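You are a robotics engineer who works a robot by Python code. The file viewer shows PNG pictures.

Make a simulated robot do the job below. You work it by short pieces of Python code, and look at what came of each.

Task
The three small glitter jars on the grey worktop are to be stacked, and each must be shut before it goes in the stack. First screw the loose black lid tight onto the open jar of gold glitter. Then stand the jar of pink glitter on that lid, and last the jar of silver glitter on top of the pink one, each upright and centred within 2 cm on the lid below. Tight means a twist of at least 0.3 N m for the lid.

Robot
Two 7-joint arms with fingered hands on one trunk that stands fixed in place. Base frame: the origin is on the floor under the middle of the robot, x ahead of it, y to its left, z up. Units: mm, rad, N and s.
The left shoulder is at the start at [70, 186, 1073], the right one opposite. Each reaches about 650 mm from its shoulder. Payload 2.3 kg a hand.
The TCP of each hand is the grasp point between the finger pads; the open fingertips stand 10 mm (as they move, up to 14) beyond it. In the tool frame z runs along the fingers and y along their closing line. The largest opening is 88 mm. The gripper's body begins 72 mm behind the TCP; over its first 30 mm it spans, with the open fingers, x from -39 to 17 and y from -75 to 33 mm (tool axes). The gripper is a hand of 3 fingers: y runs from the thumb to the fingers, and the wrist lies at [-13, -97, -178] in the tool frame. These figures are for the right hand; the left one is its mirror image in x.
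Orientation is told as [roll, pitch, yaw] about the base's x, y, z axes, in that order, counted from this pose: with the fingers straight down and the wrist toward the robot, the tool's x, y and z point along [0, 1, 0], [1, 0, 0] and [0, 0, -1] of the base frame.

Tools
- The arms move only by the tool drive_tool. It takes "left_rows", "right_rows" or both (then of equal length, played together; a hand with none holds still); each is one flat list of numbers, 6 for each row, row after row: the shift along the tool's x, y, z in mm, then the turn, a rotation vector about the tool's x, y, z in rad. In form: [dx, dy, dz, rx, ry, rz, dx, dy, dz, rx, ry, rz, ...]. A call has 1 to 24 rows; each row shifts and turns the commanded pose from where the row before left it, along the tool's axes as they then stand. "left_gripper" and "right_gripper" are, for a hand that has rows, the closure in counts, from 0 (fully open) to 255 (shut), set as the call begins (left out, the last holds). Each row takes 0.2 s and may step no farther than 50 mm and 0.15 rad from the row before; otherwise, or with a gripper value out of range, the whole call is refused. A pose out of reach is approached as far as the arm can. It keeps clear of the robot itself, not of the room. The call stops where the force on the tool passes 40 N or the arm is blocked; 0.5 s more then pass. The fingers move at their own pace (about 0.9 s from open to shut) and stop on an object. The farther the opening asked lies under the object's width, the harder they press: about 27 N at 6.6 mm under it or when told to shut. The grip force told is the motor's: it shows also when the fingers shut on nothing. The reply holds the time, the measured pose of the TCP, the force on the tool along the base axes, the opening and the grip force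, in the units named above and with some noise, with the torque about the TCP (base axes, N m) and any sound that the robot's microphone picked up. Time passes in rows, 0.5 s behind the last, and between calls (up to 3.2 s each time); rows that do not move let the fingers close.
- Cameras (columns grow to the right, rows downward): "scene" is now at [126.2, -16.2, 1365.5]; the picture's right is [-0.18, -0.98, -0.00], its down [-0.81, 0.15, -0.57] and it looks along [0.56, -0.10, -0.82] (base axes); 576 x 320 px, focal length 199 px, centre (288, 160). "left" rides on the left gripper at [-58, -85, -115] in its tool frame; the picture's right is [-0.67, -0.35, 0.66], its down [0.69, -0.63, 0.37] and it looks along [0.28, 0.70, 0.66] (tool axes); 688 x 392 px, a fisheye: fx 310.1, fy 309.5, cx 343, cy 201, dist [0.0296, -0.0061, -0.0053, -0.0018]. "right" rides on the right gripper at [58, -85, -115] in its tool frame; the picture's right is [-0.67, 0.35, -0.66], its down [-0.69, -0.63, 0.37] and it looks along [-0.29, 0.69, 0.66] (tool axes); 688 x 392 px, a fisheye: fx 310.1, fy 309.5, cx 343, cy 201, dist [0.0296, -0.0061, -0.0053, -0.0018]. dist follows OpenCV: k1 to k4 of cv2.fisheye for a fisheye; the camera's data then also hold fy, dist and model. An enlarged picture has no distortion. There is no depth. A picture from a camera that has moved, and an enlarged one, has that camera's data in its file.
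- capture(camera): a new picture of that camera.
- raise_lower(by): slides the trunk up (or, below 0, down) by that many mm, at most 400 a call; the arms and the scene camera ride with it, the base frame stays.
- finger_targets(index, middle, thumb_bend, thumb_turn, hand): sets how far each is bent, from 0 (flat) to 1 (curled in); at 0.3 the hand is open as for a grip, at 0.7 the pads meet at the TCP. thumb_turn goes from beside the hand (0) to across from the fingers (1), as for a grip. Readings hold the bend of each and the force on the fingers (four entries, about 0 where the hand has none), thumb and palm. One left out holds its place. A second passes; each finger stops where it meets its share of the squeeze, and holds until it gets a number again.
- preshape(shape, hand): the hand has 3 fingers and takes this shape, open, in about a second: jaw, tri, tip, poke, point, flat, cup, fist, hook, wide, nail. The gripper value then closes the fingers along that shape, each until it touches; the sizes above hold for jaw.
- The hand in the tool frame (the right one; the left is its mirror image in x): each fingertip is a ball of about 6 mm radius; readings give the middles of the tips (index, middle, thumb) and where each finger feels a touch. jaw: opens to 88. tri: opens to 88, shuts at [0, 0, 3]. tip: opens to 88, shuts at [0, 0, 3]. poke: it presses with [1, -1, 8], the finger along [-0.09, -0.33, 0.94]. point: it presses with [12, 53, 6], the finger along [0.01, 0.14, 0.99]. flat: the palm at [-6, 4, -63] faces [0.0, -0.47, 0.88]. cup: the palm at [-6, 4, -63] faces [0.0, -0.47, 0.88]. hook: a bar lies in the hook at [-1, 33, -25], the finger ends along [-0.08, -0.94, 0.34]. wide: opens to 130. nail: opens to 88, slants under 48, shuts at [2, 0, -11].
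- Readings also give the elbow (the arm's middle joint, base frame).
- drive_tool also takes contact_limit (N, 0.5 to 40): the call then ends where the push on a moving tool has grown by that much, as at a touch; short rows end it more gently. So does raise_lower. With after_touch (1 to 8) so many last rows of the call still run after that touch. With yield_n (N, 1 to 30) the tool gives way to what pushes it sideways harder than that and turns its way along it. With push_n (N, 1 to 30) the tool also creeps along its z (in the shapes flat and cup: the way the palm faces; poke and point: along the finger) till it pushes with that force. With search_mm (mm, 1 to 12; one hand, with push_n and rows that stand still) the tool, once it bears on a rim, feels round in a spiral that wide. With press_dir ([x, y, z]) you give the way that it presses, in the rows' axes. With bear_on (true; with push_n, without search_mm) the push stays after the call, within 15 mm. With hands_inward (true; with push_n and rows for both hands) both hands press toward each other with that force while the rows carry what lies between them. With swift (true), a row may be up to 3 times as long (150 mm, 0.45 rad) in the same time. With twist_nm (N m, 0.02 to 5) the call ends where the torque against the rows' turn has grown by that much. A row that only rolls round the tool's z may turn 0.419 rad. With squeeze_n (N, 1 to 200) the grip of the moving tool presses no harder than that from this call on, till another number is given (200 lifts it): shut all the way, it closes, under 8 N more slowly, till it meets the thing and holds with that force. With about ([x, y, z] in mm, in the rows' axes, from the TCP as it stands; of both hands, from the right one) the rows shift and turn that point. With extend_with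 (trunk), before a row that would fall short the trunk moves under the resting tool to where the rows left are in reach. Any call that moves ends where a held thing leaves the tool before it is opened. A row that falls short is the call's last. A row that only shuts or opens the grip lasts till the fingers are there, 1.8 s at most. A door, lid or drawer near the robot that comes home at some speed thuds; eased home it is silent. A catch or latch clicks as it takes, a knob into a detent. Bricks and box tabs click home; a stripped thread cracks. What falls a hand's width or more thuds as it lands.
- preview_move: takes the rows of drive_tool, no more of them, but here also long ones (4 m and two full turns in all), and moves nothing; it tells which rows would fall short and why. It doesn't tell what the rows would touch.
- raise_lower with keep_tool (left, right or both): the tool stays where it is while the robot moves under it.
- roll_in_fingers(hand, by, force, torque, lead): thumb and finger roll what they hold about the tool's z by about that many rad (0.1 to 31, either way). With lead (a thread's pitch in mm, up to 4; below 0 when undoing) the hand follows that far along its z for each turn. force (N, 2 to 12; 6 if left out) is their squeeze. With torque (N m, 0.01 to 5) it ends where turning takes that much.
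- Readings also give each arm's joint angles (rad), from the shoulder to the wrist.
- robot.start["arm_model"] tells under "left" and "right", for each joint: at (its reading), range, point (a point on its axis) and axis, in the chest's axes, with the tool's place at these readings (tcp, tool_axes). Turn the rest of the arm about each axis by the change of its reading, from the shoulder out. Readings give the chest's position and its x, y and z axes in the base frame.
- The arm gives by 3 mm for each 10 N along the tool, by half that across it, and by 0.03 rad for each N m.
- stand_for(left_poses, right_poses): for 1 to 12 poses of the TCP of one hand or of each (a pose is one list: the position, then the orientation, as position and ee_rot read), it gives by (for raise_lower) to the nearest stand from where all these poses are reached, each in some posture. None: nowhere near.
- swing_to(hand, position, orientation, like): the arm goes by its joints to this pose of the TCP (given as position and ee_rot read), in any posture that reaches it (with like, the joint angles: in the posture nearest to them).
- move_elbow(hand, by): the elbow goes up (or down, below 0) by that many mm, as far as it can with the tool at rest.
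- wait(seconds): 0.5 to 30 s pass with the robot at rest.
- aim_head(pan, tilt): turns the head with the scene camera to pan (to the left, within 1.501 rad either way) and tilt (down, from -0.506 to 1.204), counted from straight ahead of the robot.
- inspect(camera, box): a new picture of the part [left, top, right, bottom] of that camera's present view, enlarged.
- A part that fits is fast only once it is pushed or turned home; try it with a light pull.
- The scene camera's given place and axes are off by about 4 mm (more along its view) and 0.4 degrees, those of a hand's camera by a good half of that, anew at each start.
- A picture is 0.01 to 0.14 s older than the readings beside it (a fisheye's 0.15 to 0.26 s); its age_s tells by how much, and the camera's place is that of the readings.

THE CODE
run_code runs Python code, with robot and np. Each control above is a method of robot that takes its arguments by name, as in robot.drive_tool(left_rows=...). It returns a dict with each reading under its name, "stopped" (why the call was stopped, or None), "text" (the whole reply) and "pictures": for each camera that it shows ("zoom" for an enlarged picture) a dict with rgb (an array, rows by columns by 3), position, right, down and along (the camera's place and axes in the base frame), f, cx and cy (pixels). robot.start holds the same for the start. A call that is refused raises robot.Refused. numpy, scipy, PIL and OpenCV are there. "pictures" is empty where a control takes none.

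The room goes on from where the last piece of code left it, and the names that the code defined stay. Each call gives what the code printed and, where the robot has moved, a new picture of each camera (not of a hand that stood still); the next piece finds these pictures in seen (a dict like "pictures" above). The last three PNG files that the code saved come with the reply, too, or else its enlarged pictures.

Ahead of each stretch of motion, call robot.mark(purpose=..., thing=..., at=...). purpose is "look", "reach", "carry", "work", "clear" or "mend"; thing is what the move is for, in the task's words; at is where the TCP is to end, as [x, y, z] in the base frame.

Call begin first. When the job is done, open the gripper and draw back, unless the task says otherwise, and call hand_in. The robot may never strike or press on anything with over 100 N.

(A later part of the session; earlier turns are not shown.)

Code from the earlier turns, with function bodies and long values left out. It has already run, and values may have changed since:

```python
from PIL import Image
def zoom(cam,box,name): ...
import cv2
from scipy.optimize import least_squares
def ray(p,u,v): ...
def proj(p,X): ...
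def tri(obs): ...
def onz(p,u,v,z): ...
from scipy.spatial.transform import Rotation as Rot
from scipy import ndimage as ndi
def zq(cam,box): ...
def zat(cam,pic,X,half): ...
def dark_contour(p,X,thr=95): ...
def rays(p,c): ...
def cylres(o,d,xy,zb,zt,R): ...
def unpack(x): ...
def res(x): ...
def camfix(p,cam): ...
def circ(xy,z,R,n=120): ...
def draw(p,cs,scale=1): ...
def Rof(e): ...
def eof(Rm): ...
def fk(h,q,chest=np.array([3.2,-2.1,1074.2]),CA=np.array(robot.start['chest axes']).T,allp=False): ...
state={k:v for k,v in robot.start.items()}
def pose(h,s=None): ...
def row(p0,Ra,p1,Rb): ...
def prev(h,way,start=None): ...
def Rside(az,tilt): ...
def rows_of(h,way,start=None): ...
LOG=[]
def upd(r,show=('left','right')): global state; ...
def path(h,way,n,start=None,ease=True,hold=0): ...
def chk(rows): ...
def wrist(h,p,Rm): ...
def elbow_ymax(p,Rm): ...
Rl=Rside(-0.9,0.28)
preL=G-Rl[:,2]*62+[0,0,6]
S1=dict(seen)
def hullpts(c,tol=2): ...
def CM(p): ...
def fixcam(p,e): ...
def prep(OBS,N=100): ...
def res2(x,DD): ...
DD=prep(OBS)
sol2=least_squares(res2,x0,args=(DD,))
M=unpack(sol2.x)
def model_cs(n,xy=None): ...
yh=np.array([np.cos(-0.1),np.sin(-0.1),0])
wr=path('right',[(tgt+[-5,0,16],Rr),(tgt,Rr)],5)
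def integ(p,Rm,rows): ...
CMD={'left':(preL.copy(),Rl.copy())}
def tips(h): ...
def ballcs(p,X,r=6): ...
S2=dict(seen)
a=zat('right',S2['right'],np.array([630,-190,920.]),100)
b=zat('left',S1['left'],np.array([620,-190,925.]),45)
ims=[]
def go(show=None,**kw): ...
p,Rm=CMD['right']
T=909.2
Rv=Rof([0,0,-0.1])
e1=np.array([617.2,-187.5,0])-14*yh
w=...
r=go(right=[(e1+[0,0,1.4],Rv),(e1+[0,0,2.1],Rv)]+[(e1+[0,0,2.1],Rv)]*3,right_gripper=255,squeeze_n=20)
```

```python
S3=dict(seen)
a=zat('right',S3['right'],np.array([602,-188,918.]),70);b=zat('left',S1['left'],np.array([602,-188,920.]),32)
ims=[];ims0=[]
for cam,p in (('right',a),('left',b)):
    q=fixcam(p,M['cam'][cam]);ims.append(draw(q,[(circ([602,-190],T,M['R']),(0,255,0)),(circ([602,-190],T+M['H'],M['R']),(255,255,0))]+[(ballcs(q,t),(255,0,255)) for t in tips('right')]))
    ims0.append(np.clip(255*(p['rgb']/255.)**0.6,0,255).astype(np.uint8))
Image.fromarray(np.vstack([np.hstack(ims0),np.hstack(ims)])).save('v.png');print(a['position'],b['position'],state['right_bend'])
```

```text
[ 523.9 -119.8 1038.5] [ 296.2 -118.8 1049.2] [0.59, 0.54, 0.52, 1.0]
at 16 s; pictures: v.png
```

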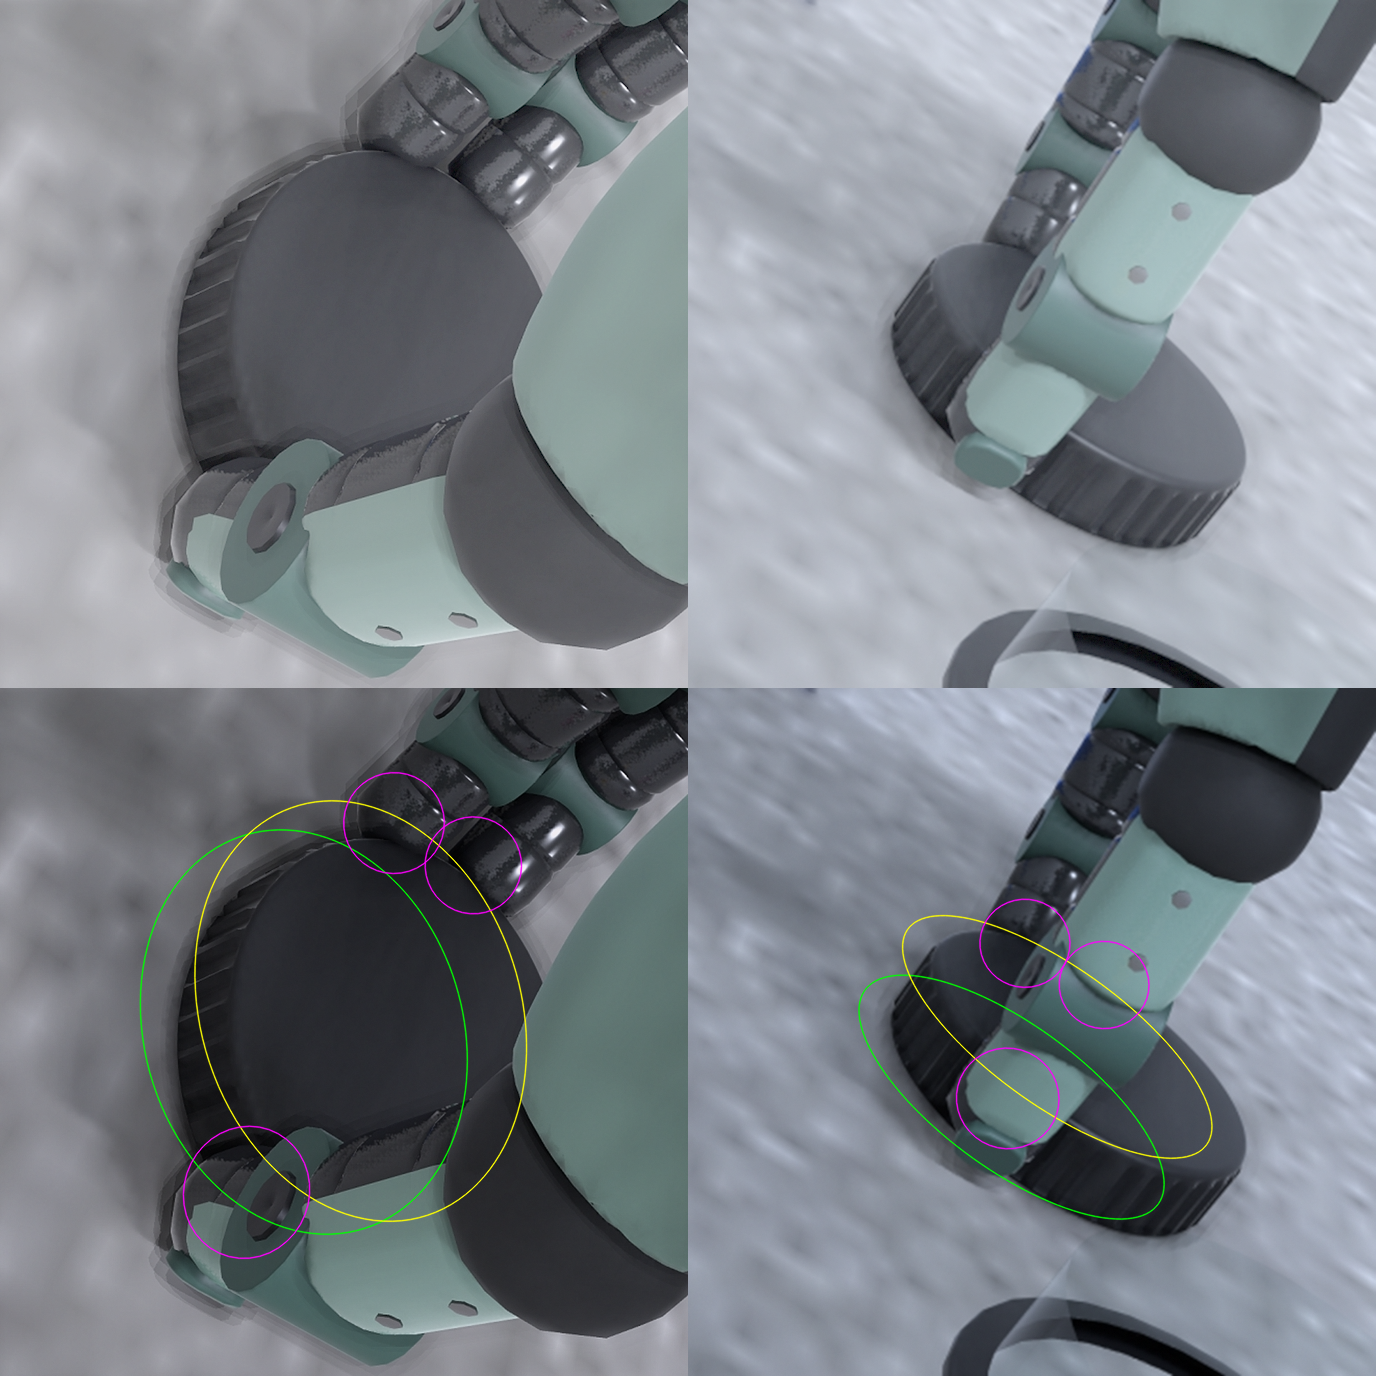

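```python
# edge points picked along the visible outline of the lid
def snap(p,pts,rad=7):
    g=cv2.GaussianBlur(p['rgb'].astype(np.float32).mean(2),(0,0),1.2)
    gx=cv2.Sobel(g,cv2.CV_32F,1,0);gy=cv2.Sobel(g,cv2.CV_32F,0,1);out=[]
    for u,v in pts:
        n=np.array([gx[v-3:v+4,u-3:u+4].sum(),gy[v-3:v+4,u-3:u+4].sum()]);n/=np.linalg.norm(n)+1e-9
        s=np.linspace(-rad,rad,57);q=np.array([u,v])+s[:,None]*n
        mg=ndi.map_coordinates(gx,q[:,::-1].T,order=1)*n[0]+ndi.map_coordinates(gy,q[:,::-1].T,order=1)*n[1]
        out.append(q[mg.argmax()])
    return np.array(out)
ca=snap(a,[(178,340),(181,400),(192,445),(188,280),(215,225),(250,190),(290,163),(335,151),(505,233),(525,262),(538,287)])
cb=snap(b,[(u-688,v) for u,v in [(893,330),(905,370),(930,408),(910,285),(935,257),(965,243),(1195,365),(1228,405),(1245,450),(1235,500),(1205,535),(1150,548),(1090,535),(1040,508)]])
for z0 in (909.2,911):
  for nm,obs in (('right',[(fixcam(a,M['cam']['right']),ca)]),('right raw',[(a,ca)]),('left',[(fixcam(b,M['cam']['left']),cb)]),('left raw',[(b,cb)])):
    f=lambda x:np.concatenate([cylres(*rays(p,c),x[:2],z0,z0+M['H'],M['R']) for p,c in obs])
    s=least_squares(f,[600,-193],loss='soft_l1',f_scale=0.3)
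    pp,Rm=pose('right');print(z0,nm,s.x.round(1),np.abs(s.fun).mean().round(2),'tool',(Rm.T@(np.r_[s.x,pp[2]]-pp)).round(1))
tp=np.array(state['right_touch'])[:,:2]
s=least_squares(lambda x:np.linalg.norm(tp-x[:2],axis=1)-x[2],[0,0,22]);print(s.x)
```

```text
909.2 right [ 601.3 -195.6] 0.42 tool [-9.  -2.3 -0. ]
909.2 right raw [ 603.  -194.6] 0.52 tool [-7.8 -0.7 -0. ]
909.2 left [ 602.8 -195.1] 0.56 tool [-8.4 -0.9 -0. ]
909.2 left raw [ 607.3 -198. ] 0.94 tool [-10.8   4.   -0. ]
911 right [ 599.7 -194.9] 0.29 tool [-8.4 -3.9 -0. ]
911 right raw [ 601.5 -193.9] 0.36 tool [-7.3 -2.3 -0. ]
911 left [ 598.9 -194. ] 0.44 tool [-7.7 -4.9 -0.1]
911 left raw [ 603.5 -196.7] 0.66 tool [-9.8 -0.  -0. ]
[-8.10931395 -2.74359865 22.49304927]
at 16 s; pictures: none, as the robot has not moved
```

```python
pp,Rm=pose('right');pc,Rc=CMD['right']
e2=pc+Rm@np.array([-6.8,-2.4,2.7])
robot.mark(purpose='mend',thing='loose black lid',at=[float(a) for a in e2])
r=go(right=[(pc,Rc),((pc+e2)/2,Rc),(e2,Rc)],right_gripper=75)
print(tips('right').round(1))
assert not r['stopped'] and np.linalg.norm(r['right_ft_force'])<6
r=go(right=[(e2,Rc)]*3,right_gripper=255,squeeze_n=20)
print(tips('right').round(1))
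tp=np.array([t for t in state['right_touch'] if t is not None])[:,:2]
s=least_squares(lambda x:np.linalg.norm(tp-x[:2],axis=1)-22.8,[0,0]);print(s.x,s.fun)
```

```text
t 17.7 stopped: None chest z 1071.7
   right joints allow a turn about the tool's z of : [0.524, -0.349]
  right position=[598.7, -192.8, 920.5] ee_rot=[0.004, -0.003, -0.101] ft_force=[-0.1, 0.5, 0.0] torque=[0.01, 0.05, 0.0] finger_gap=61.7 grip_force=0.1 finger forces=[0.1, 0.1, 0.0, 0.1, 0.1, 0.1] fingertips=[[5.1, 37.4, 3.0], [-10.1, 37.4, 3.5], [0.0, -38.3, 2.8]] elbow=[285.2, -242.4, 1117.4] joint angles=[1.831, 0.335, 1.011, 0.773, -1.403, -0.857, 0.583]
[[ 636.4 -191.5  917.6]
 [ 634.9 -206.6  917.1]
 [ 560.6 -188.9  917.6]]
t 19.4 stopped: None chest z 1071.7
   left_mean force : [-0.03, 0.06, 0.12]
   right_mean force : [0.19, -0.02, 0.26]
   right_touch : [[5.2, 20.9, 2.5], [-9.3, 21.7, 2.4], [-0.2, -23.4, 1.8]]
   right joints allow a turn about the tool's z of : [0.524, -0.349]
  right position=[598.8, -192.6, 920.6] ee_rot=[0.004, -0.004, -0.103] ft_force=[1.9, -0.1, 1.0] torque=[0.0, 0.05, 0.01] finger_gap=35.4 grip_force=20.2 finger forces=[11.6, 7.9, 0.1, 0.1, 20.0, 0.0] fingertips=[[5.3, 24.1, 3.4], [-9.4, 25.3, 3.3], [1.1, -26.1, 2.8]] elbow=[287.9, -241.8, 1118.2] joint angles=[1.831, 0.333, 1.011, 0.77, -1.401, -0.857, 0.581]
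[[ 623.3 -189.8  917.3]
 [ 623.  -204.5  917.4]
 [ 573.  -188.8  917.7]]
[-2.99575231 -0.46148199] [0.07975674 0.24072097 0.30826345]
at 19 s; pictures: scene, right
```

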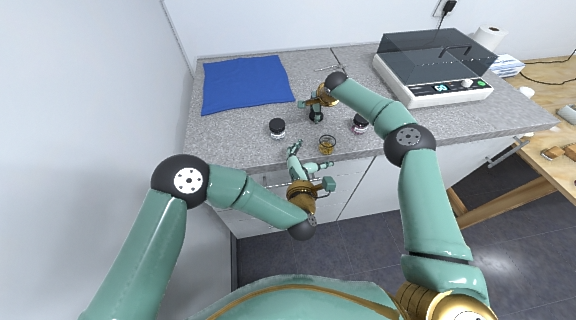

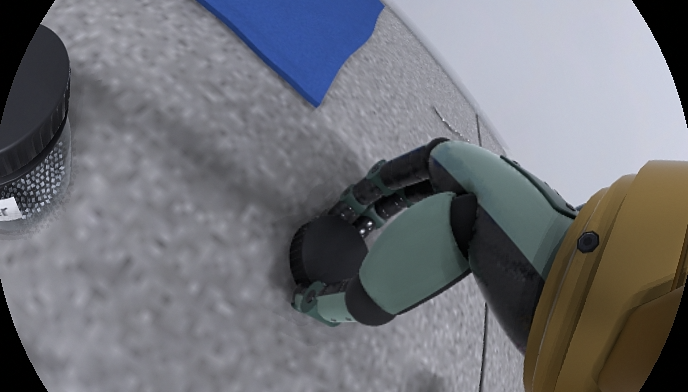

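```python
S4=dict(seen)
a4=zat('right',S4['right'],np.array([598,-194,916.]),70);b4=zat('left',S1['left'],np.array([598,-194,918.]),32)
pp,Rm=pose('right');lc=(pp+Rm@[-3,-0.5,0])[:2]
ims=[];ims0=[]
for cam,p in (('right',a4),('left',b4)):
    q=fixcam(p,M['cam'][cam]);ims.append(draw(q,[(circ(lc,T,M['R']),(0,255,0)),(circ(lc,T+M['H'],M['R']),(255,255,0))]+[(ballcs(q,t),(255,0,255)) for t in tips('right')]))
    ims0.append(np.clip(255*(p['rgb']/255.)**0.6,0,255).astype(np.uint8))
Image.fromarray(np.vstack([np.hstack(ims0),np.hstack(ims)])).save('v.png');print(lc)
# refit with the touched worktop height as a prior
def res3(x,DD): return np.r_[res2(x,DD),(x[0]-T)/0.5]
sol3=least_squares(res3,sol2.x,args=(DD,));M3=unpack(sol3.x);print(sol3.cost)
for k,v in M3.items(): print(k, {a:b.round(2) for a,b in v.items()} if isinstance(v,dict) else round(v,2))
```

```text
[ 597.99425017 -195.53267305]
138.4548781746529
z0 909.75
R 23.16
H 10.85
Rr 23.15
zr 949.32
tr 1.26
zt 963.37
xy {'silver': array([541.16, -60.32]), 'lid': array([ 631.52, -190.35]), 'pink': array([ 520.76, -310.1 ]), 'gold': array([ 464.23, -189.32])}
cam {'scene': array([ 0.86, -1.76, -1.8 ,  0.55,  0.16, -0.06]), 'right': array([-0.37,  1.18,  1.36,  0.02, -0.01, -0.13]), 'left': array([-1.48,  0.65,  2.01, -0.05, -0.16,  0.12])}
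at 19 s; pictures: v.png
```

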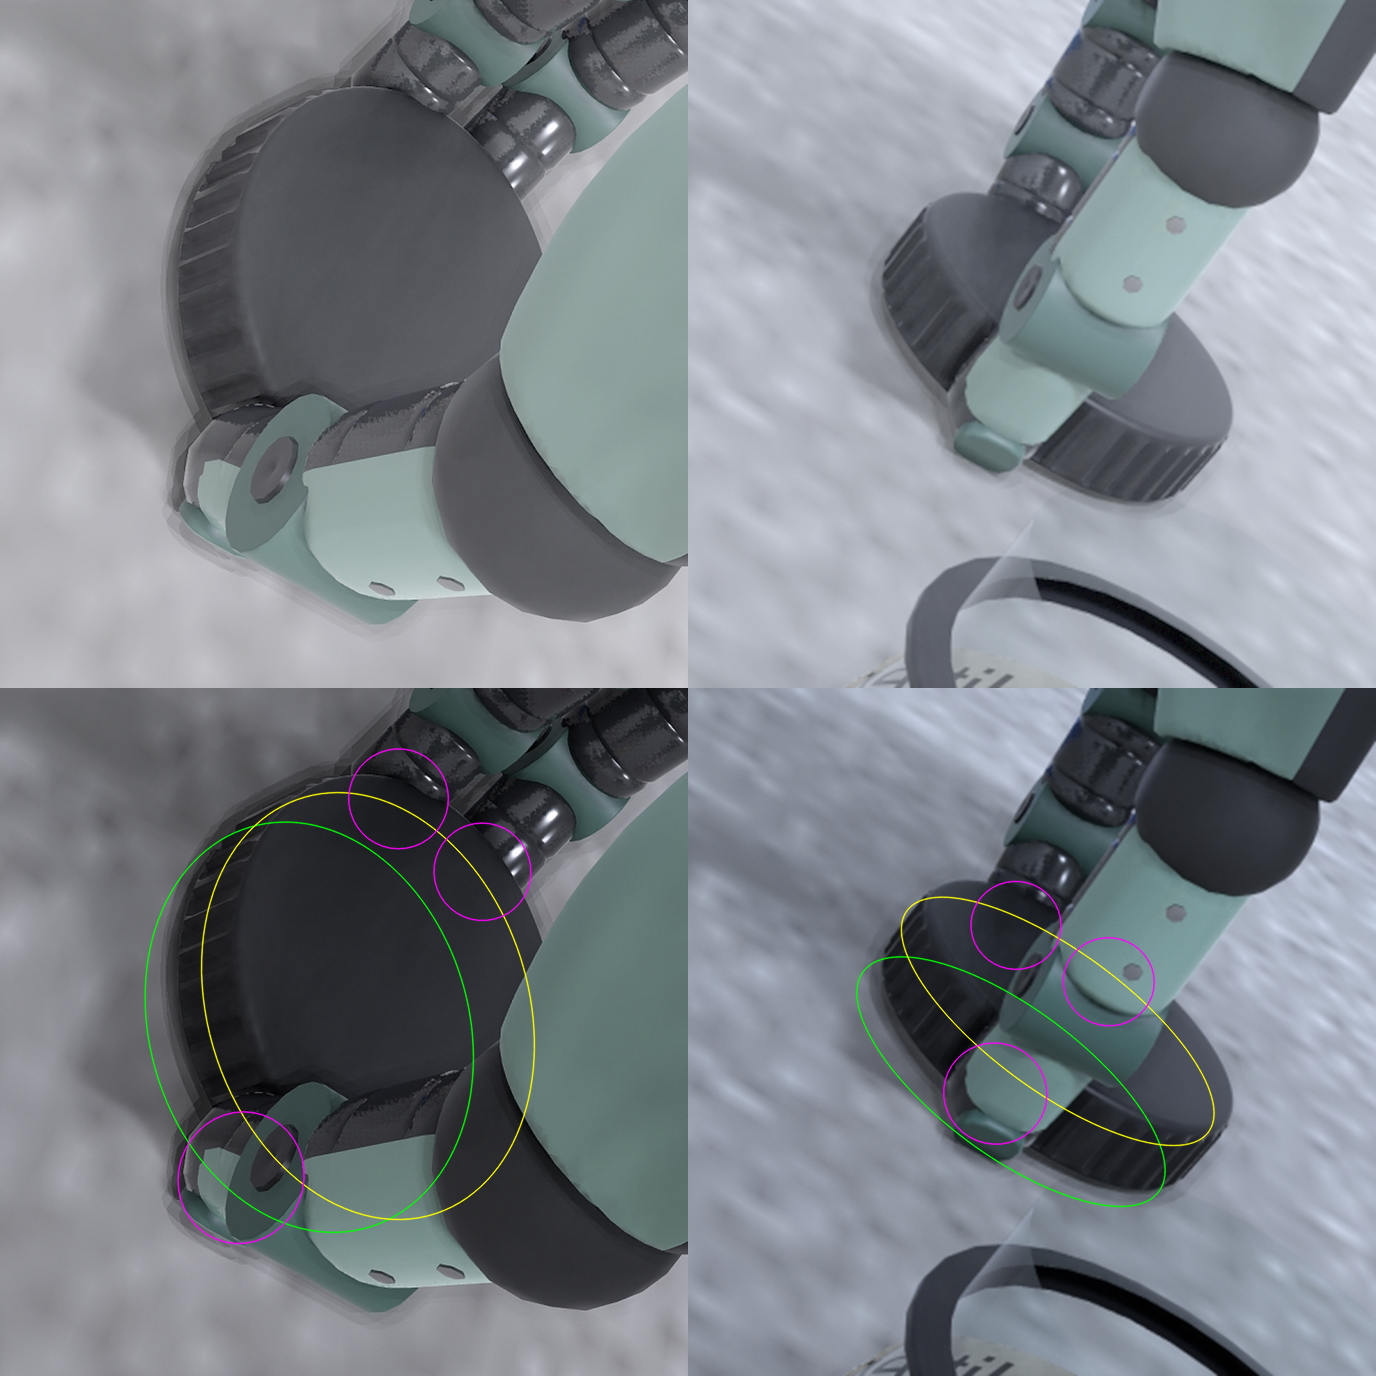

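```python
def cylres3(o,d,c,ax,h0,h1,R):
    """cylinder with base centre c, unit axis ax, from h0 to h1 along it"""
    u=np.cross([0,1.,0],ax);u/=np.linalg.norm(u);v=np.cross(ax,u);B=np.c_[u,v,ax]
    return cylres((o-c)@B,d@B,np.zeros(2),h0,h1,R)
def axof(t): 
    a=np.array([t[0],t[1],1.]);return a/np.linalg.norm(a)
ca=snap(a4,[(179,270),(180,320),(190,370),(203,405),(186,225),(210,175),(250,128),(290,102),(330,88),(375,87),(410,97),(445,115),(520,205),(538,245)])
cb=snap(b4,[(u-688,v) for u,v in [(883,280),(893,320),(915,360),(940,390),(897,240),(922,208),(960,194),(1185,330),(1215,368),(1232,410),(1222,455),(1195,490),(1140,504),(1085,493),(1040,472)]])
def fitlid(obs,x0,prior=None,H=10.8,R=23.1):
    def f(x):
        r=[cylres3(*rays(p,c),x[:3],axof(x[3:5]),0,H,R)/0.3 for p,c in obs]
        if prior is not None: r.append(prior(x))
        return np.concatenate(r)
    s=least_squares(f,x0,loss='soft_l1');return s
for nm,MM in(('M',M),('M3',M3)):
    obs=[(fixcam(a4,MM['cam']['right']),ca),(fixcam(b4,MM['cam']['left']),cb)]
    for k,o in (('both',obs),('right',obs[:1]),('left',obs[1:])):
        s=fitlid(o,[598,-196,911,0,0]);print(nm,k,s.x.round(3),np.abs(s.fun).mean().round(2),'tool',(Rm.T@(s.x[:3]-pp)).round(1))
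def circ3(c,ax,h,R,n=120):
    u=np.cross([0,1.,0],ax);u/=np.linalg.norm(u);v=np.cross(ax,u);t=np.linspace(0,2*np.pi,n)[:,None]
    return c+ax*h+R*(np.cos(t)*u+np.sin(t)*v)
s=fitlid(obs,[598,-196,911,0,0]);ims=[]
for p,c in obs:
    im=draw(p,[(circ3(s.x[:3],axof(s.x[3:]),0,23.1),(0,255,0)),(circ3(s.x[:3],axof(s.x[3:]),10.8,23.1),(255,255,0))])
    for q in c: cv2.circle(im,tuple(int(round(k)) for k in q),3,(255,0,0),-1)
    ims.append(im)
Image.fromarray(np.hstack(ims)).save('v.png')
```

```text
M both [ 5.99336e+02 -1.96001e+02  9.12428e+02 -2.70000e-02 -7.00000e-02] 1.53 tool [-3.4  0.9  8.2]
M right [ 5.91928e+02 -1.91630e+02  9.21671e+02  9.90000e-02 -1.07000e-01] 0.85 tool [ 0.3 -6.9 -1.1]
M left [ 5.93689e+02 -1.95209e+02  9.14572e+02 -1.00000e-03 -6.90000e-02] 1.32 tool [-3.1 -4.8  6. ]
M3 both [ 6.00488e+02 -1.95735e+02  9.11549e+02 -3.10000e-02 -7.10000e-02] 1.55 tool [-3.  2.  9.]
M3 right [ 5.92669e+02 -1.91166e+02  9.21290e+02  1.00000e-01 -1.06000e-01] 0.85 tool [ 0.8 -6.2 -0.7]
M3 left [ 5.94284e+02 -1.94831e+02  9.13907e+02 -1.00000e-03 -6.90000e-02] 1.32 tool [-2.7 -4.3  6.7]
at 19 s; pictures: v.png
```

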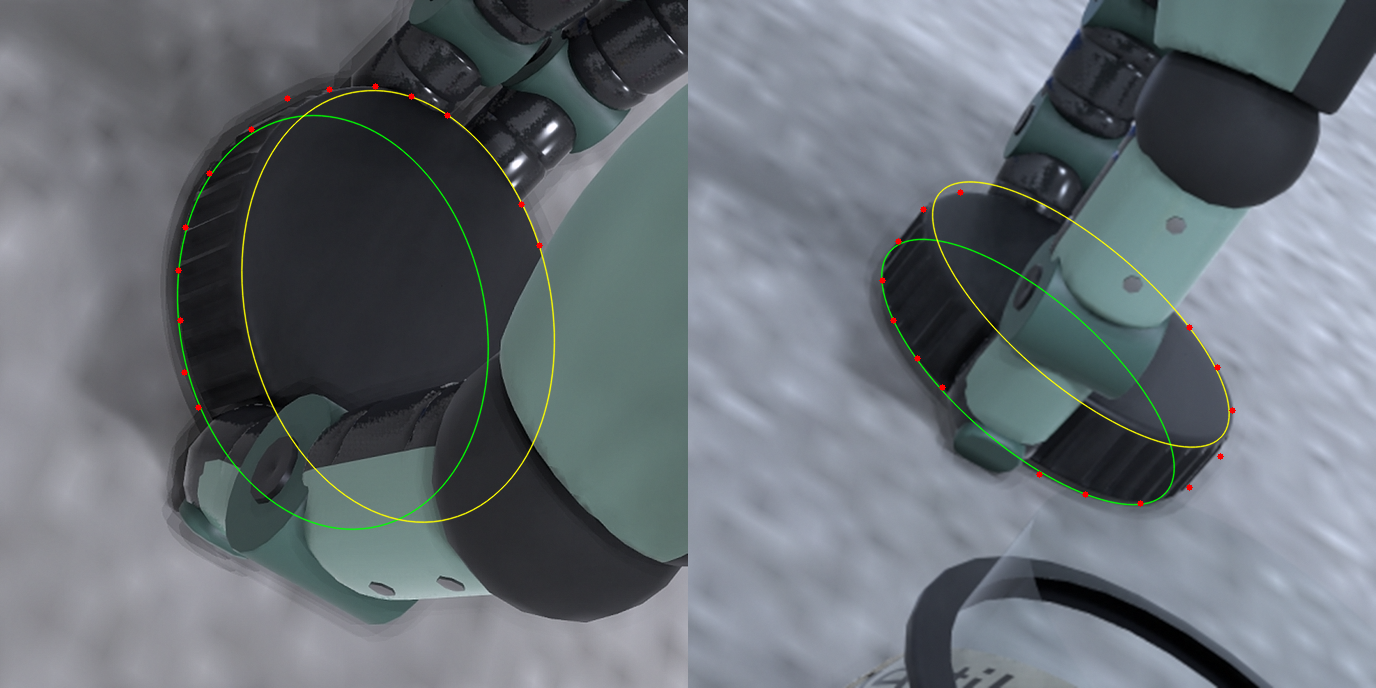

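```python
def gam(im,g=0.55): return np.clip(255*(im/255.)**g,0,255).astype(np.uint8)
for k,o in (('right',obs[:1]),('left',obs[1:])):
  for tilt in (False,True):
    def f(x):
        t=x[4:6] if tilt else [0,0]
        return np.r_[np.concatenate([cylres3(*rays(p,c),x[:3],axof(t),0,x[3],23.15)/0.3 for p,c in o]),x[4:6]*1e-3]
    s=least_squares(f,[598,-196,911,11,0,0]);np.set_printoptions(suppress=True,linewidth=160)
    print(k,tilt,s.x.round(3),np.abs(s.fun).mean().round(2))
def f(x): return np.concatenate([cylres3(*rays(p,c),x[:3],axof(x[4:6]),0,x[3],x[6])/0.3 for p,c in obs])
s=least_squares(f,[598,-196,911,11,0,0,23]);print(s.x.round(3),np.abs(s.fun).mean().round(2));ims=[]
for p,c in obs:
    p=dict(p);p['rgb']=gam(p['rgb'])
    im=draw(p,[(circ3(s.x[:3],axof(s.x[4:6]),0,s.x[6]),(0,255,0)),(circ3(s.x[:3],axof(s.x[4:6]),s.x[3],s.x[6]),(255,255,0))])
    ims.append(im)
Image.fromarray(np.hstack(ims)).save('v.png')
```

```text
right False [ 593.25  -190.842  924.876    4.958    0.       0.   ] 0.82
right True [ 594.919 -191.428  924.971    0.021   -0.17     0.015] 0.43
left False [ 592.182 -194.93   915.255    9.08     0.       0.   ] 1.99
left True [ 589.902 -193.985  917.799    6.935   -0.083   -0.031] 0.7
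[ 600.925 -196.689  913.089    6.802   -0.081   -0.03    24.267] 1.01
at 19 s; pictures: v.png
```

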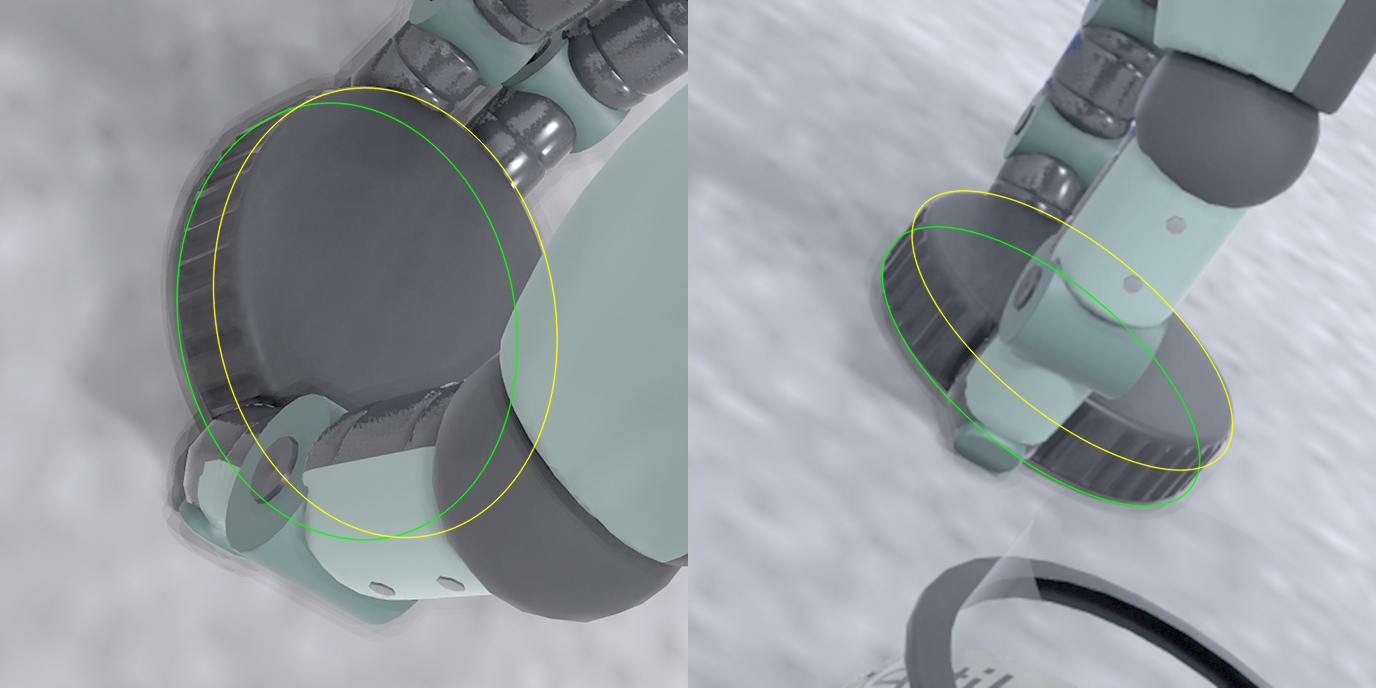

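```python
M=M3;T=909.5
Gxy=M['xy']['gold'].copy()
zh=np.array([np.cos(-0.9),np.sin(-0.9),0])
GL=np.r_[Gxy,T+21]-1.0*zh
CMD['left']=pose('left');CMD['right']=pose('right')
pl,RL=CMD['left'];pr,RR=CMD['right']
N=17
wl=path('left',[(GL-Rl[:,2]*25+[0,0,1],Rl),(GL,Rl)],9,hold=N-9)
Y0=1.5
Rt=Rof([0,0,Y0])
hov=np.r_[Gxy,986]-Rt@np.array([-3,-0.5,0])
wr=[(pr+[0,0,5],RR),(pr+[-1,0,15],RR)]+path('right',[([565,-195,972],Rof([0,0,0.35])),([510,-192,990],Rof([0,0,0.95])),(hov,Rt)],N-2,start=(pr+[-1,0,15],RR))
print(chk(rows_of('left',wl)),chk(rows_of('right',wr)),GL,hov)
pv=robot.preview_move(left_rows=rows_of('left',wl),right_rows=rows_of('right',wr))['text'];print(pv)
assert pv.startswith('every')
robot.mark(purpose='carry',thing='loose black lid',at=[float(a) for a in hov])
r=go(left=wl,right=wr)
print(tips('left').round(1))
```

```text
(17, np.float64(10.9), np.float64(0.0)) (17, np.float64(14.2), np.float64(0.127)) [ 463.60727916 -188.53405426  930.5       ] [ 461.27177277 -188.60642207  986.        ]
every row is in reach
left fingertips at the last pose, as now bent (base frame): [[502.0, -159.0, 936.0], [501.0, -156.0, 922.0], [423.0, -219.0, 931.0]]
right fingertips at the last pose, as now bent (base frame): [[458.0, -165.0, 983.0], [473.0, -165.0, 983.0], [460.0, -215.0, 983.0]]
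t 20.7 stopped: stopped in row 5 (right hand): the held thing left the tool; the commanded pose is now the measured one chest z 1070.4
   left joints allow a turn about the tool's z of : [2.269, -4.887]
   right joints allow a turn about the tool's z of : [0.524, -0.349]
   stopped in row 5 (right hand) : the held thing left the tool; the commanded pose is now the measured one
  left position=[430.6, -150.3, 952.8] ee_rot=[-1.291, 0.0, 0.669] ft_force=[-0.5, -0.2, 0.4] torque=[0.0, -0.03, -0.01] finger_gap=87.5 grip_force=0.1 finger forces=[0.0, 0.0, 0.1, 0.0, 0.0, 0.0] fingertips=[[-5.2, 49.4, 1.3], [9.8, 49.9, 2.8], [-0.3, -49.2, 0.9]] elbow=[278.4, 97.2, 1116.4] joint angles=[1.833, -0.309, 1.03, 1.738, 0.424, 1.525, 0.475]
  right position=[595.5, -192.3, 938.2] ee_rot=[0.002, 0.001, -0.059] ft_force=[0.3, -0.1, 0.3] torque=[0.01, 0.0, 0.03] finger_gap=8.8 grip_force=0.0 finger forces=[0.1, 0.1, 0.1, 0.0, 0.0, 0.0] fingertips=[[4.6, 8.5, 2.8], [-8.6, 11.6, 3.7], [0.6, -9.1, 2.1]] elbow=[282.4, -246.6, 1123.5] joint angles=[1.874, 0.353, 1.035, 0.775, -1.36, -0.895, 0.499]
[[ 471.  -121.8  957.4]
 [ 469.7 -119.3  942.6]
 [ 392.6 -181.6  952.8]]
at 21 s; pictures: scene, right, left
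```

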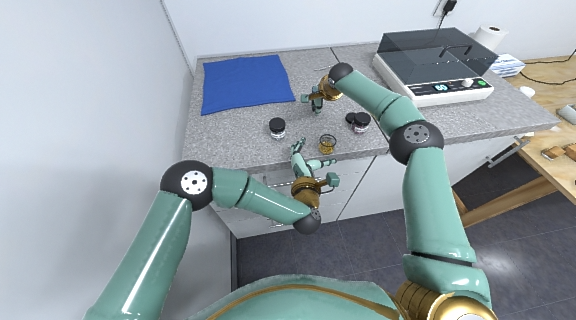

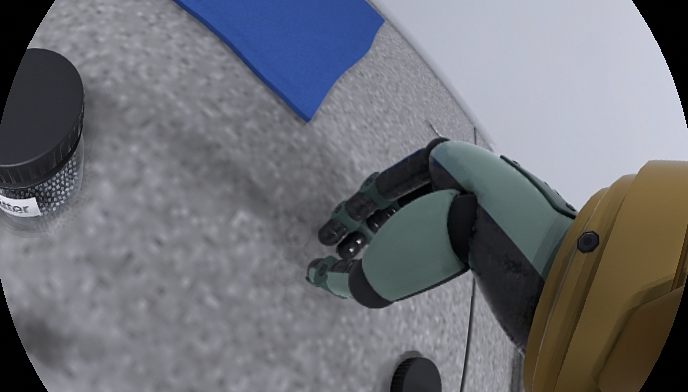

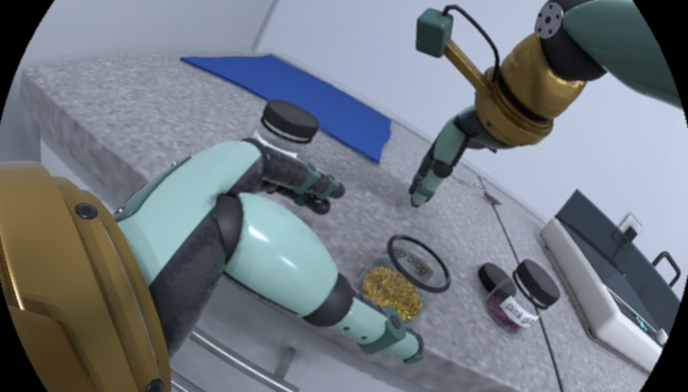

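```python
S5=dict(seen)
zs=zq('scene',[335,103,380,140]);zl=zq('left',[465,245,570,345]);zr=zq('right',[375,330,460,391])
ims=[]
for cam,p in (('scene',zs),('left',zl),('right',zr)):
    q=fixcam(p,M['cam'][cam]);q['rgb']=gam(q['rgb'],0.7)
    im=draw(q,model_cs('pink'));print(im.shape);ims.append(np.pad(im,((0,688-im.shape[0]),(0,688-im.shape[1]),(0,0))))
Image.fromarray(np.hstack(ims)).save('v.png')
```

```text
(320, 576, 3)
(688, 688, 3)
(688, 688, 3)
at 21 s; pictures: none, as the robot has not moved
```

View /workdir/runs/start0/v.png

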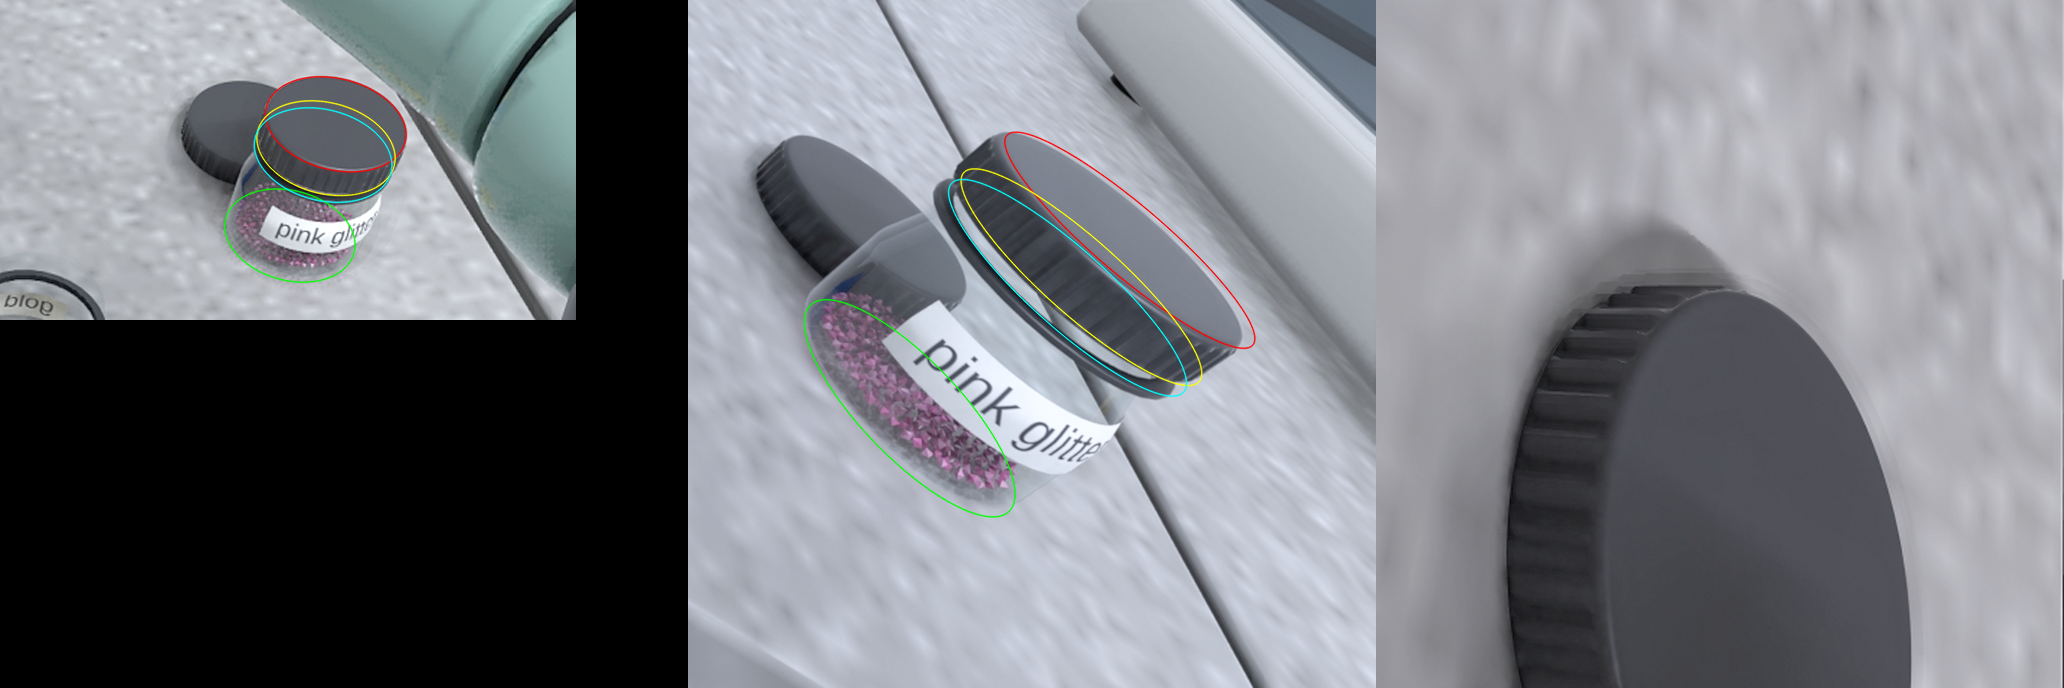

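```python
cs_=snap(zs,[(182,132),(188,158),(205,174),(225,182),(190,106),(212,87),(240,81),(268,85)],4)
cl_=snap(zl,[(u-688,v) for u,v in [(757,183),(766,215),(790,248),(815,270),(770,157),(800,136),(840,148),(880,177),(905,198)]],6)
cr_=snap(zr,[(u-1376,v) for u,v in [(1507,560),(1510,640),(1514,450),(1540,365),(1580,318),(1790,315),(1850,395),(1890,500),(1908,620)]],7)
for k,o in (('scene',[(zs,cs_)]),('left',[(zl,cl_)]),('right',[(zr,cr_)])):
    q=fixcam(o[0][0],M['cam'][k])
    for z0 in (909.5,911):
        s=least_squares(lambda x:cylres(*rays(q,o[0][1]),x,z0,z0+10.6,23.15),[580,-295],loss='soft_l1',f_scale=0.3);print(k,z0,s.x.round(1),np.abs(s.fun).mean().round(2))
print(M['xy']['pink'])
```

```text
scene 909.5 [ 568.8 -310.8] 0.13
scene 911 [ 567.3 -309.9] 0.16
left 909.5 [ 567.7 -308.8] 0.2
left 911 [ 564.2 -307. ] 0.4
right 909.5 [ 569.9 -313.4] 0.23
right 911 [ 569.  -311.5] 0.26
[ 520.75812833 -310.09515525]
at 21 s; pictures: none, as the robot has not moved
```

```python
CMD['left']=pose('left');CMD['right']=pose('right')
Lxy=np.array([568.7,-310.8]);YL=-1.0;Rg=Rof([0,0,YL])
hv=np.r_[Lxy,934]-Rg@np.array([-0.5,0,0])
N=11
wl=path('left',[(GL-Rl[:,2]*22+[0,0,1],Rl),(GL,Rl)],9,hold=N-9)
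wr=path('right',[([581,-250,948],Rof([0,0,-0.6])),([571,-296,944],Rof([0,0,-0.95])),(hv,Rg)],N)
print(chk(rows_of('left',wl)),chk(rows_of('right',wr)))
pk=M['xy']['pink']
for p,Rm in wr:
    th=[p+Rm@np.array(t) for t in([0,-40,0],[0,-48,-40],[-10,40,0])]
    print(p.round(0),[round(np.linalg.norm(t[:2]-pk)-23.2) for t in th],round(np.linalg.norm(wrist('right',p,Rm)-[72,-185,1072])))
pv=robot.preview_move(left_rows=rows_of('left',wl),right_rows=rows_of('right',wr))['text'];print(pv)
assert pv.startswith('every')
robot.mark(purpose='mend',thing='loose black lid',at=[float(a) for a in hv])
r=go(left=wl,right=wr,right_gripper=62)
print(tips('left').round(1))
```

```text
(11, np.float64(8.4), np.float64(0.0)) (11, np.float64(15.1), np.float64(0.11))
[ 595. -196.  939.] [100, 99, 128] 428
[ 593. -202.  942.] [96, 95, 119] 426
[ 590. -213.  944.] [89, 89, 106] 424
[ 587. -225.  946.] [81, 82, 93] 424
[ 584. -238.  948.] [72, 74, 80] 424
[ 581. -251.  948.] [63, 66, 69] 426
[ 578. -263.  948.] [55, 58, 58] 428
[ 575. -277.  947.] [45, 49, 50] 432
[ 572. -291.  945.] [34, 38, 47] 436
[ 570. -304.  939.] [24, 28, 48] 438
[ 569. -311.  934.] [19, 23, 50] 439
every row is in reach
left fingertips at the last pose, as now bent (base frame): [[503.0, -160.0, 934.0], [502.0, -157.0, 920.0], [424.0, -220.0, 930.0]]
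right fingertips at the last pose, as now bent (base frame): [[579.0, -316.0, 931.0], [568.0, -325.0, 931.0], [565.0, -304.0, 931.0]]
t 24.0 stopped: None chest z 1074.2
   left joints allow a turn about the tool's z of : [3.665, -4.189]
   right joints allow a turn about the tool's z of : [0.0, -1.222]
  left position=[464.0, -186.6, 927.6] ee_rot=[-1.291, 0.0, 0.669] ft_force=[-0.5, 0.5, -0.4] torque=[0.01, 0.03, 0.02] finger_gap=87.5 grip_force=0.1 finger forces=[0.1, 0.1, 0.0, 0.0, 0.1, 0.0] fingertips=[[-5.2, 49.4, 1.3], [9.8, 49.9, 2.8], [-0.3, -49.2, 0.9]] elbow=[275.7, 89.8, 1051.4] joint angles=[1.506, -0.356, 1.134, 1.342, 0.194, 1.388, 0.218]
  right position=[568.8, -312.4, 935.7] ee_rot=[0.008, -0.003, -1.003] ft_force=[0.5, 0.2, -0.9] torque=[0.03, -0.01, 0.01] finger_gap=67.8 grip_force=0.1 finger forces=[0.1, 0.0, 0.1, 0.0, 0.0, 0.1] fingertips=[[4.4, 38.4, 2.7], [-9.5, 39.2, 2.3], [-0.4, -39.6, 3.3]] elbow=[287.8, -241.5, 1128.5] joint angles=[1.885, 0.316, 0.745, 0.607, -1.426, -1.192, 1.281]
[[ 504.4 -158.1  932.2]
 [ 503.1 -155.6  917.4]
 [ 426.  -217.9  927.6]]
at 24 s; pictures: scene, right, left
```

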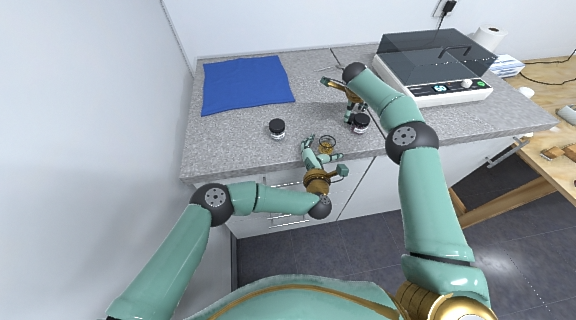

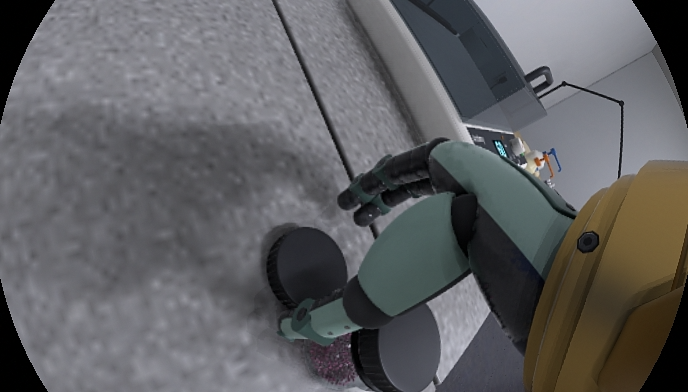

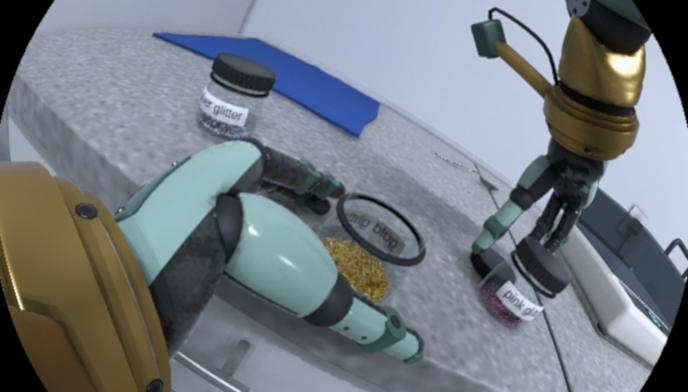

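```python
S6=dict(seen)
a6=zq('right',[252,212,362,322]);b6=zq('left',[310,175,440,305])
ims=[]
for cam,p,cs in (('right',a6,[(circ(Lxy,T,23.15),(0,255,0)),(circ(Lxy,T+10.7,23.15),(255,255,0))]),('left',b6,model_cs('gold'))):
    q=fixcam(p,M['cam'][cam]);q['rgb']=gam(q['rgb'],0.7);ims.append(draw(q,cs+[(ballcs(q,t),(255,0,255)) for t in tips(cam)]))
Image.fromarray(np.hstack(ims)).save('v.png')
print(a6['position'],S6['right']['position'],b6['position'],S6['left']['position'])
```

```text
[ 572.4 -208.7 1051.3] [ 572.4 -208.7 1051.3] [ 338.8 -166.9 1015.1] [ 338.8 -166.9 1015.1]
at 24 s; pictures: v.png
```

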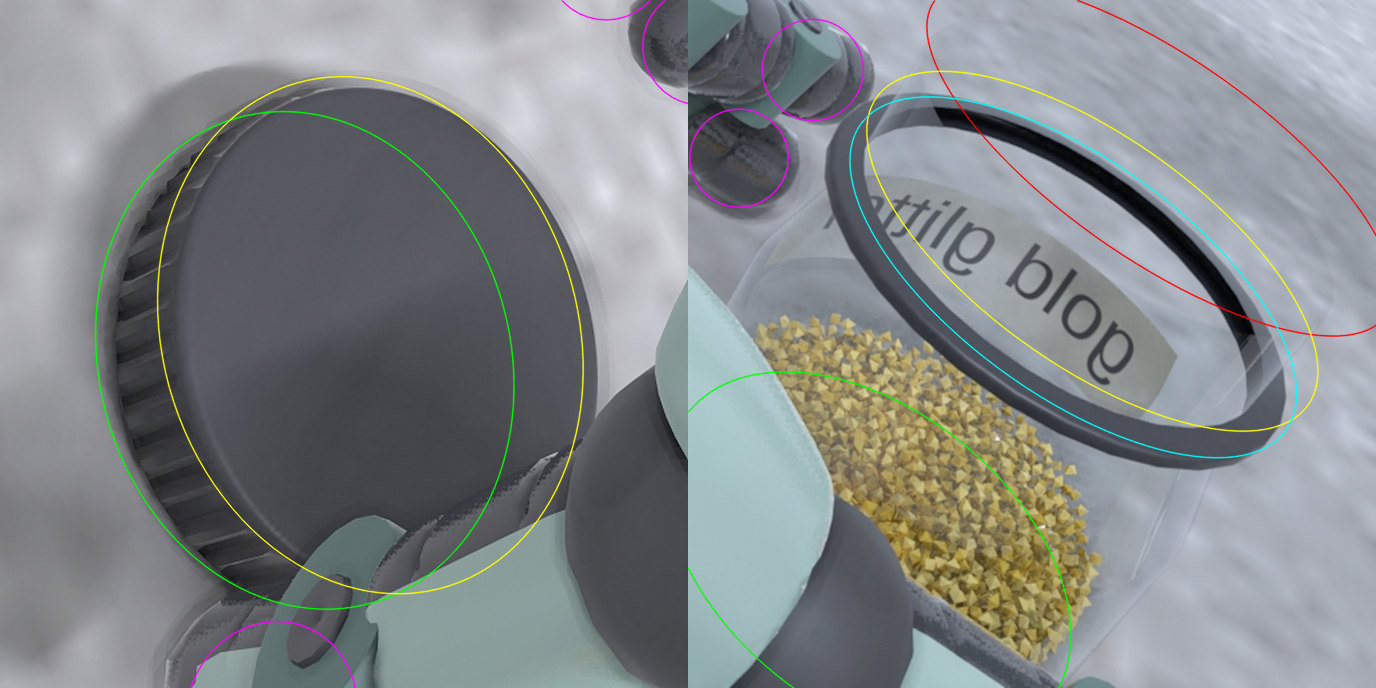

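```python
c6=snap(a6,[(116,360),(122,440),(150,515),(195,575),(122,270),(150,205),(195,150),(250,108),(350,88),(420,97),(490,135),(550,205),(588,300),(597,390)],6)
pp,Rm=pose('right')
for nm,q in (('cal',fixcam(a6,M['cam']['right'])),('raw',a6)):
    for z0 in (909.5,911,None):
        s=least_squares(lambda x:np.r_[cylres(*rays(q,c6),x[:2],x[2],x[2]+10.6,23.15),0 if z0 is None else (x[2]-z0)*10],[568,-310,910],loss='soft_l1',f_scale=0.3)
        print(nm,s.x.round(1),np.abs(s.fun).mean().round(2),'tool',(Rm.T@(s.x-pp)).round(1))
g6=snap(b6,[(u-688,v) for u,v in [(826,170),(835,130),(870,102),(920,94),(1000,108),(1100,155),(1190,222),(1255,305),(1285,385),(1272,440),(1220,467),(1150,463),(1060,430),(965,375),(885,295),(842,228)]],6)
pl,RL=pose('left')
for nm,q in (('cal',fixcam(b6,M['cam']['left'])),('raw',b6)):
    for z0 in (949.3,947.5,None):
        s=least_squares(lambda x:np.r_[cylres(*rays(q,g6),x[:2],x[2]-1.3,x[2],23.15),0 if z0 is None else (x[2]-z0)*10],[464,-189,949],loss='soft_l1',f_scale=0.3)
        d=s.x-pl;print(nm,s.x.round(1),np.abs(s.fun).mean().round(2),'fwd,side,up',round(d@zh,1),round(d@RL[:,1],1),round(d[2],1))
```

```text
cal [ 567.3 -312.   909.5] 0.35 tool [-1.3 -1.2 26.2]
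cal [ 567.1 -310.8  911. ] 0.3 tool [-0.7 -2.4 24.7]
cal [ 567.1 -310.6  911.1] 0.3 tool [-0.7 -2.5 24.6]
raw [ 568.4 -312.7  909.5] 0.48 tool [-0.7 -0.1 26.2]
raw [ 568.1 -311.5  911. ] 0.35 tool [-0.3 -1.2 24.7]
raw [ 567.9 -310.1  912.7] 0.3 tool [ 0.3 -2.5 23. ]
cal [ 463.1 -188.   949.3] 0.21 fwd,side,up 0.5 -1.6 21.7
cal [ 466.  -188.3  947.5] 0.8 fwd,side,up 2.6 0.5 19.9
cal [ 462.  -187.8  949.9] 0.05 fwd,side,up -0.3 -2.3 22.3
raw [ 465.9 -189.5  949.3] 1.04 fwd,side,up 3.5 -0.4 21.7
raw [ 468.7 -189.8  947.5] 1.63 fwd,side,up 5.4 1.7 19.9
raw [ 460.7 -189.   952.5] 0.07 fwd,side,up -0.2 -4.1 24.9
at 24 s; pictures: none, as the robot has not moved
```

```python
CMD['left']=pose('left');CMD['right']=pose('right')
pl,RL=CMD['left'];pr,RR=CMD['right']
Rg2=Rof([0.002,0,YL])
dl=-2.0*zh-2.3*RL[:,1]+[0,0,4]
ds=np.cumsum([4.5,4.5,3,1.5,1,1,1,1,1,1])
wr=[(pr+RR@np.array([0,-1.5,0])*min(1,(i+1)/2)-[0,0,d],Rg2) for i,d in enumerate(ds)]
wl=[(pl+dl*min(1,(i+1)/3),RL) for i in range(len(ds))]
r=go(left=wl,right=wr,contact_limit=1.5)
print(tips('left').round(1),tips('right').round(1))
```

```text
t 26.1 stopped: stopped in row 8 (right hand): the force on the tool changed by as much as was asked; the commanded pose now lies on the row's line, as far along as the tool got chest z 1074.2
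   right_touch : [None, [-6.5, 39.5, 9.8], None]
   left joints allow a turn about the tool's z of : [3.491, -4.189]
   right joints allow a turn about the tool's z of : [0.0, -1.222]
   stopped in row 8 (right hand) : the force on the tool changed by as much as was asked; the commanded pose now lies on the row's line, as far along as the tool got
  left position=[460.7, -188.0, 932.9] ee_rot=[-1.291, 0.0, 0.669] ft_force=[-1.1, 0.6, 0.2] torque=[0.02, 0.04, -0.01] finger_gap=87.5 grip_force=0.1 finger forces=[0.1, 0.0, 0.0, 0.0, 0.0, 0.1] fingertips=[[-5.2, 49.4, 1.3], [9.8, 49.9, 2.8], [-0.3, -49.2, 0.9]] elbow=[278.7, 86.7, 1054.1] joint angles=[1.522, -0.356, 1.15, 1.361, 0.208, 1.405, 0.209]
  right position=[569.0, -310.6, 919.1] ee_rot=[-0.005, -0.001, -1.004] ft_force=[0.0, 0.8, 1.1] torque=[-0.06, -0.06, -0.02] finger_gap=67.9 grip_force=0.0 finger forces=[0.1, 1.2, 0.0, 0.1, 0.0, 0.0] fingertips=[[4.4, 38.4, 2.7], [-9.5, 39.2, 2.3], [-0.4, -39.6, 3.3]] elbow=[288.2, -237.7, 1118.2] joint angles=[1.845, 0.302, 0.731, 0.592, -1.424, -1.173, 1.293]
[[ 501.1 -159.5  937.5]
 [ 499.8 -157.   922.7]
 [ 422.7 -219.3  932.9]] [[ 593.3 -340.6  916.4]
 [ 582.  -348.8  916.9]
 [ 547.4 -277.4  915.8]]
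at 26 s; pictures: scene, right, left
```

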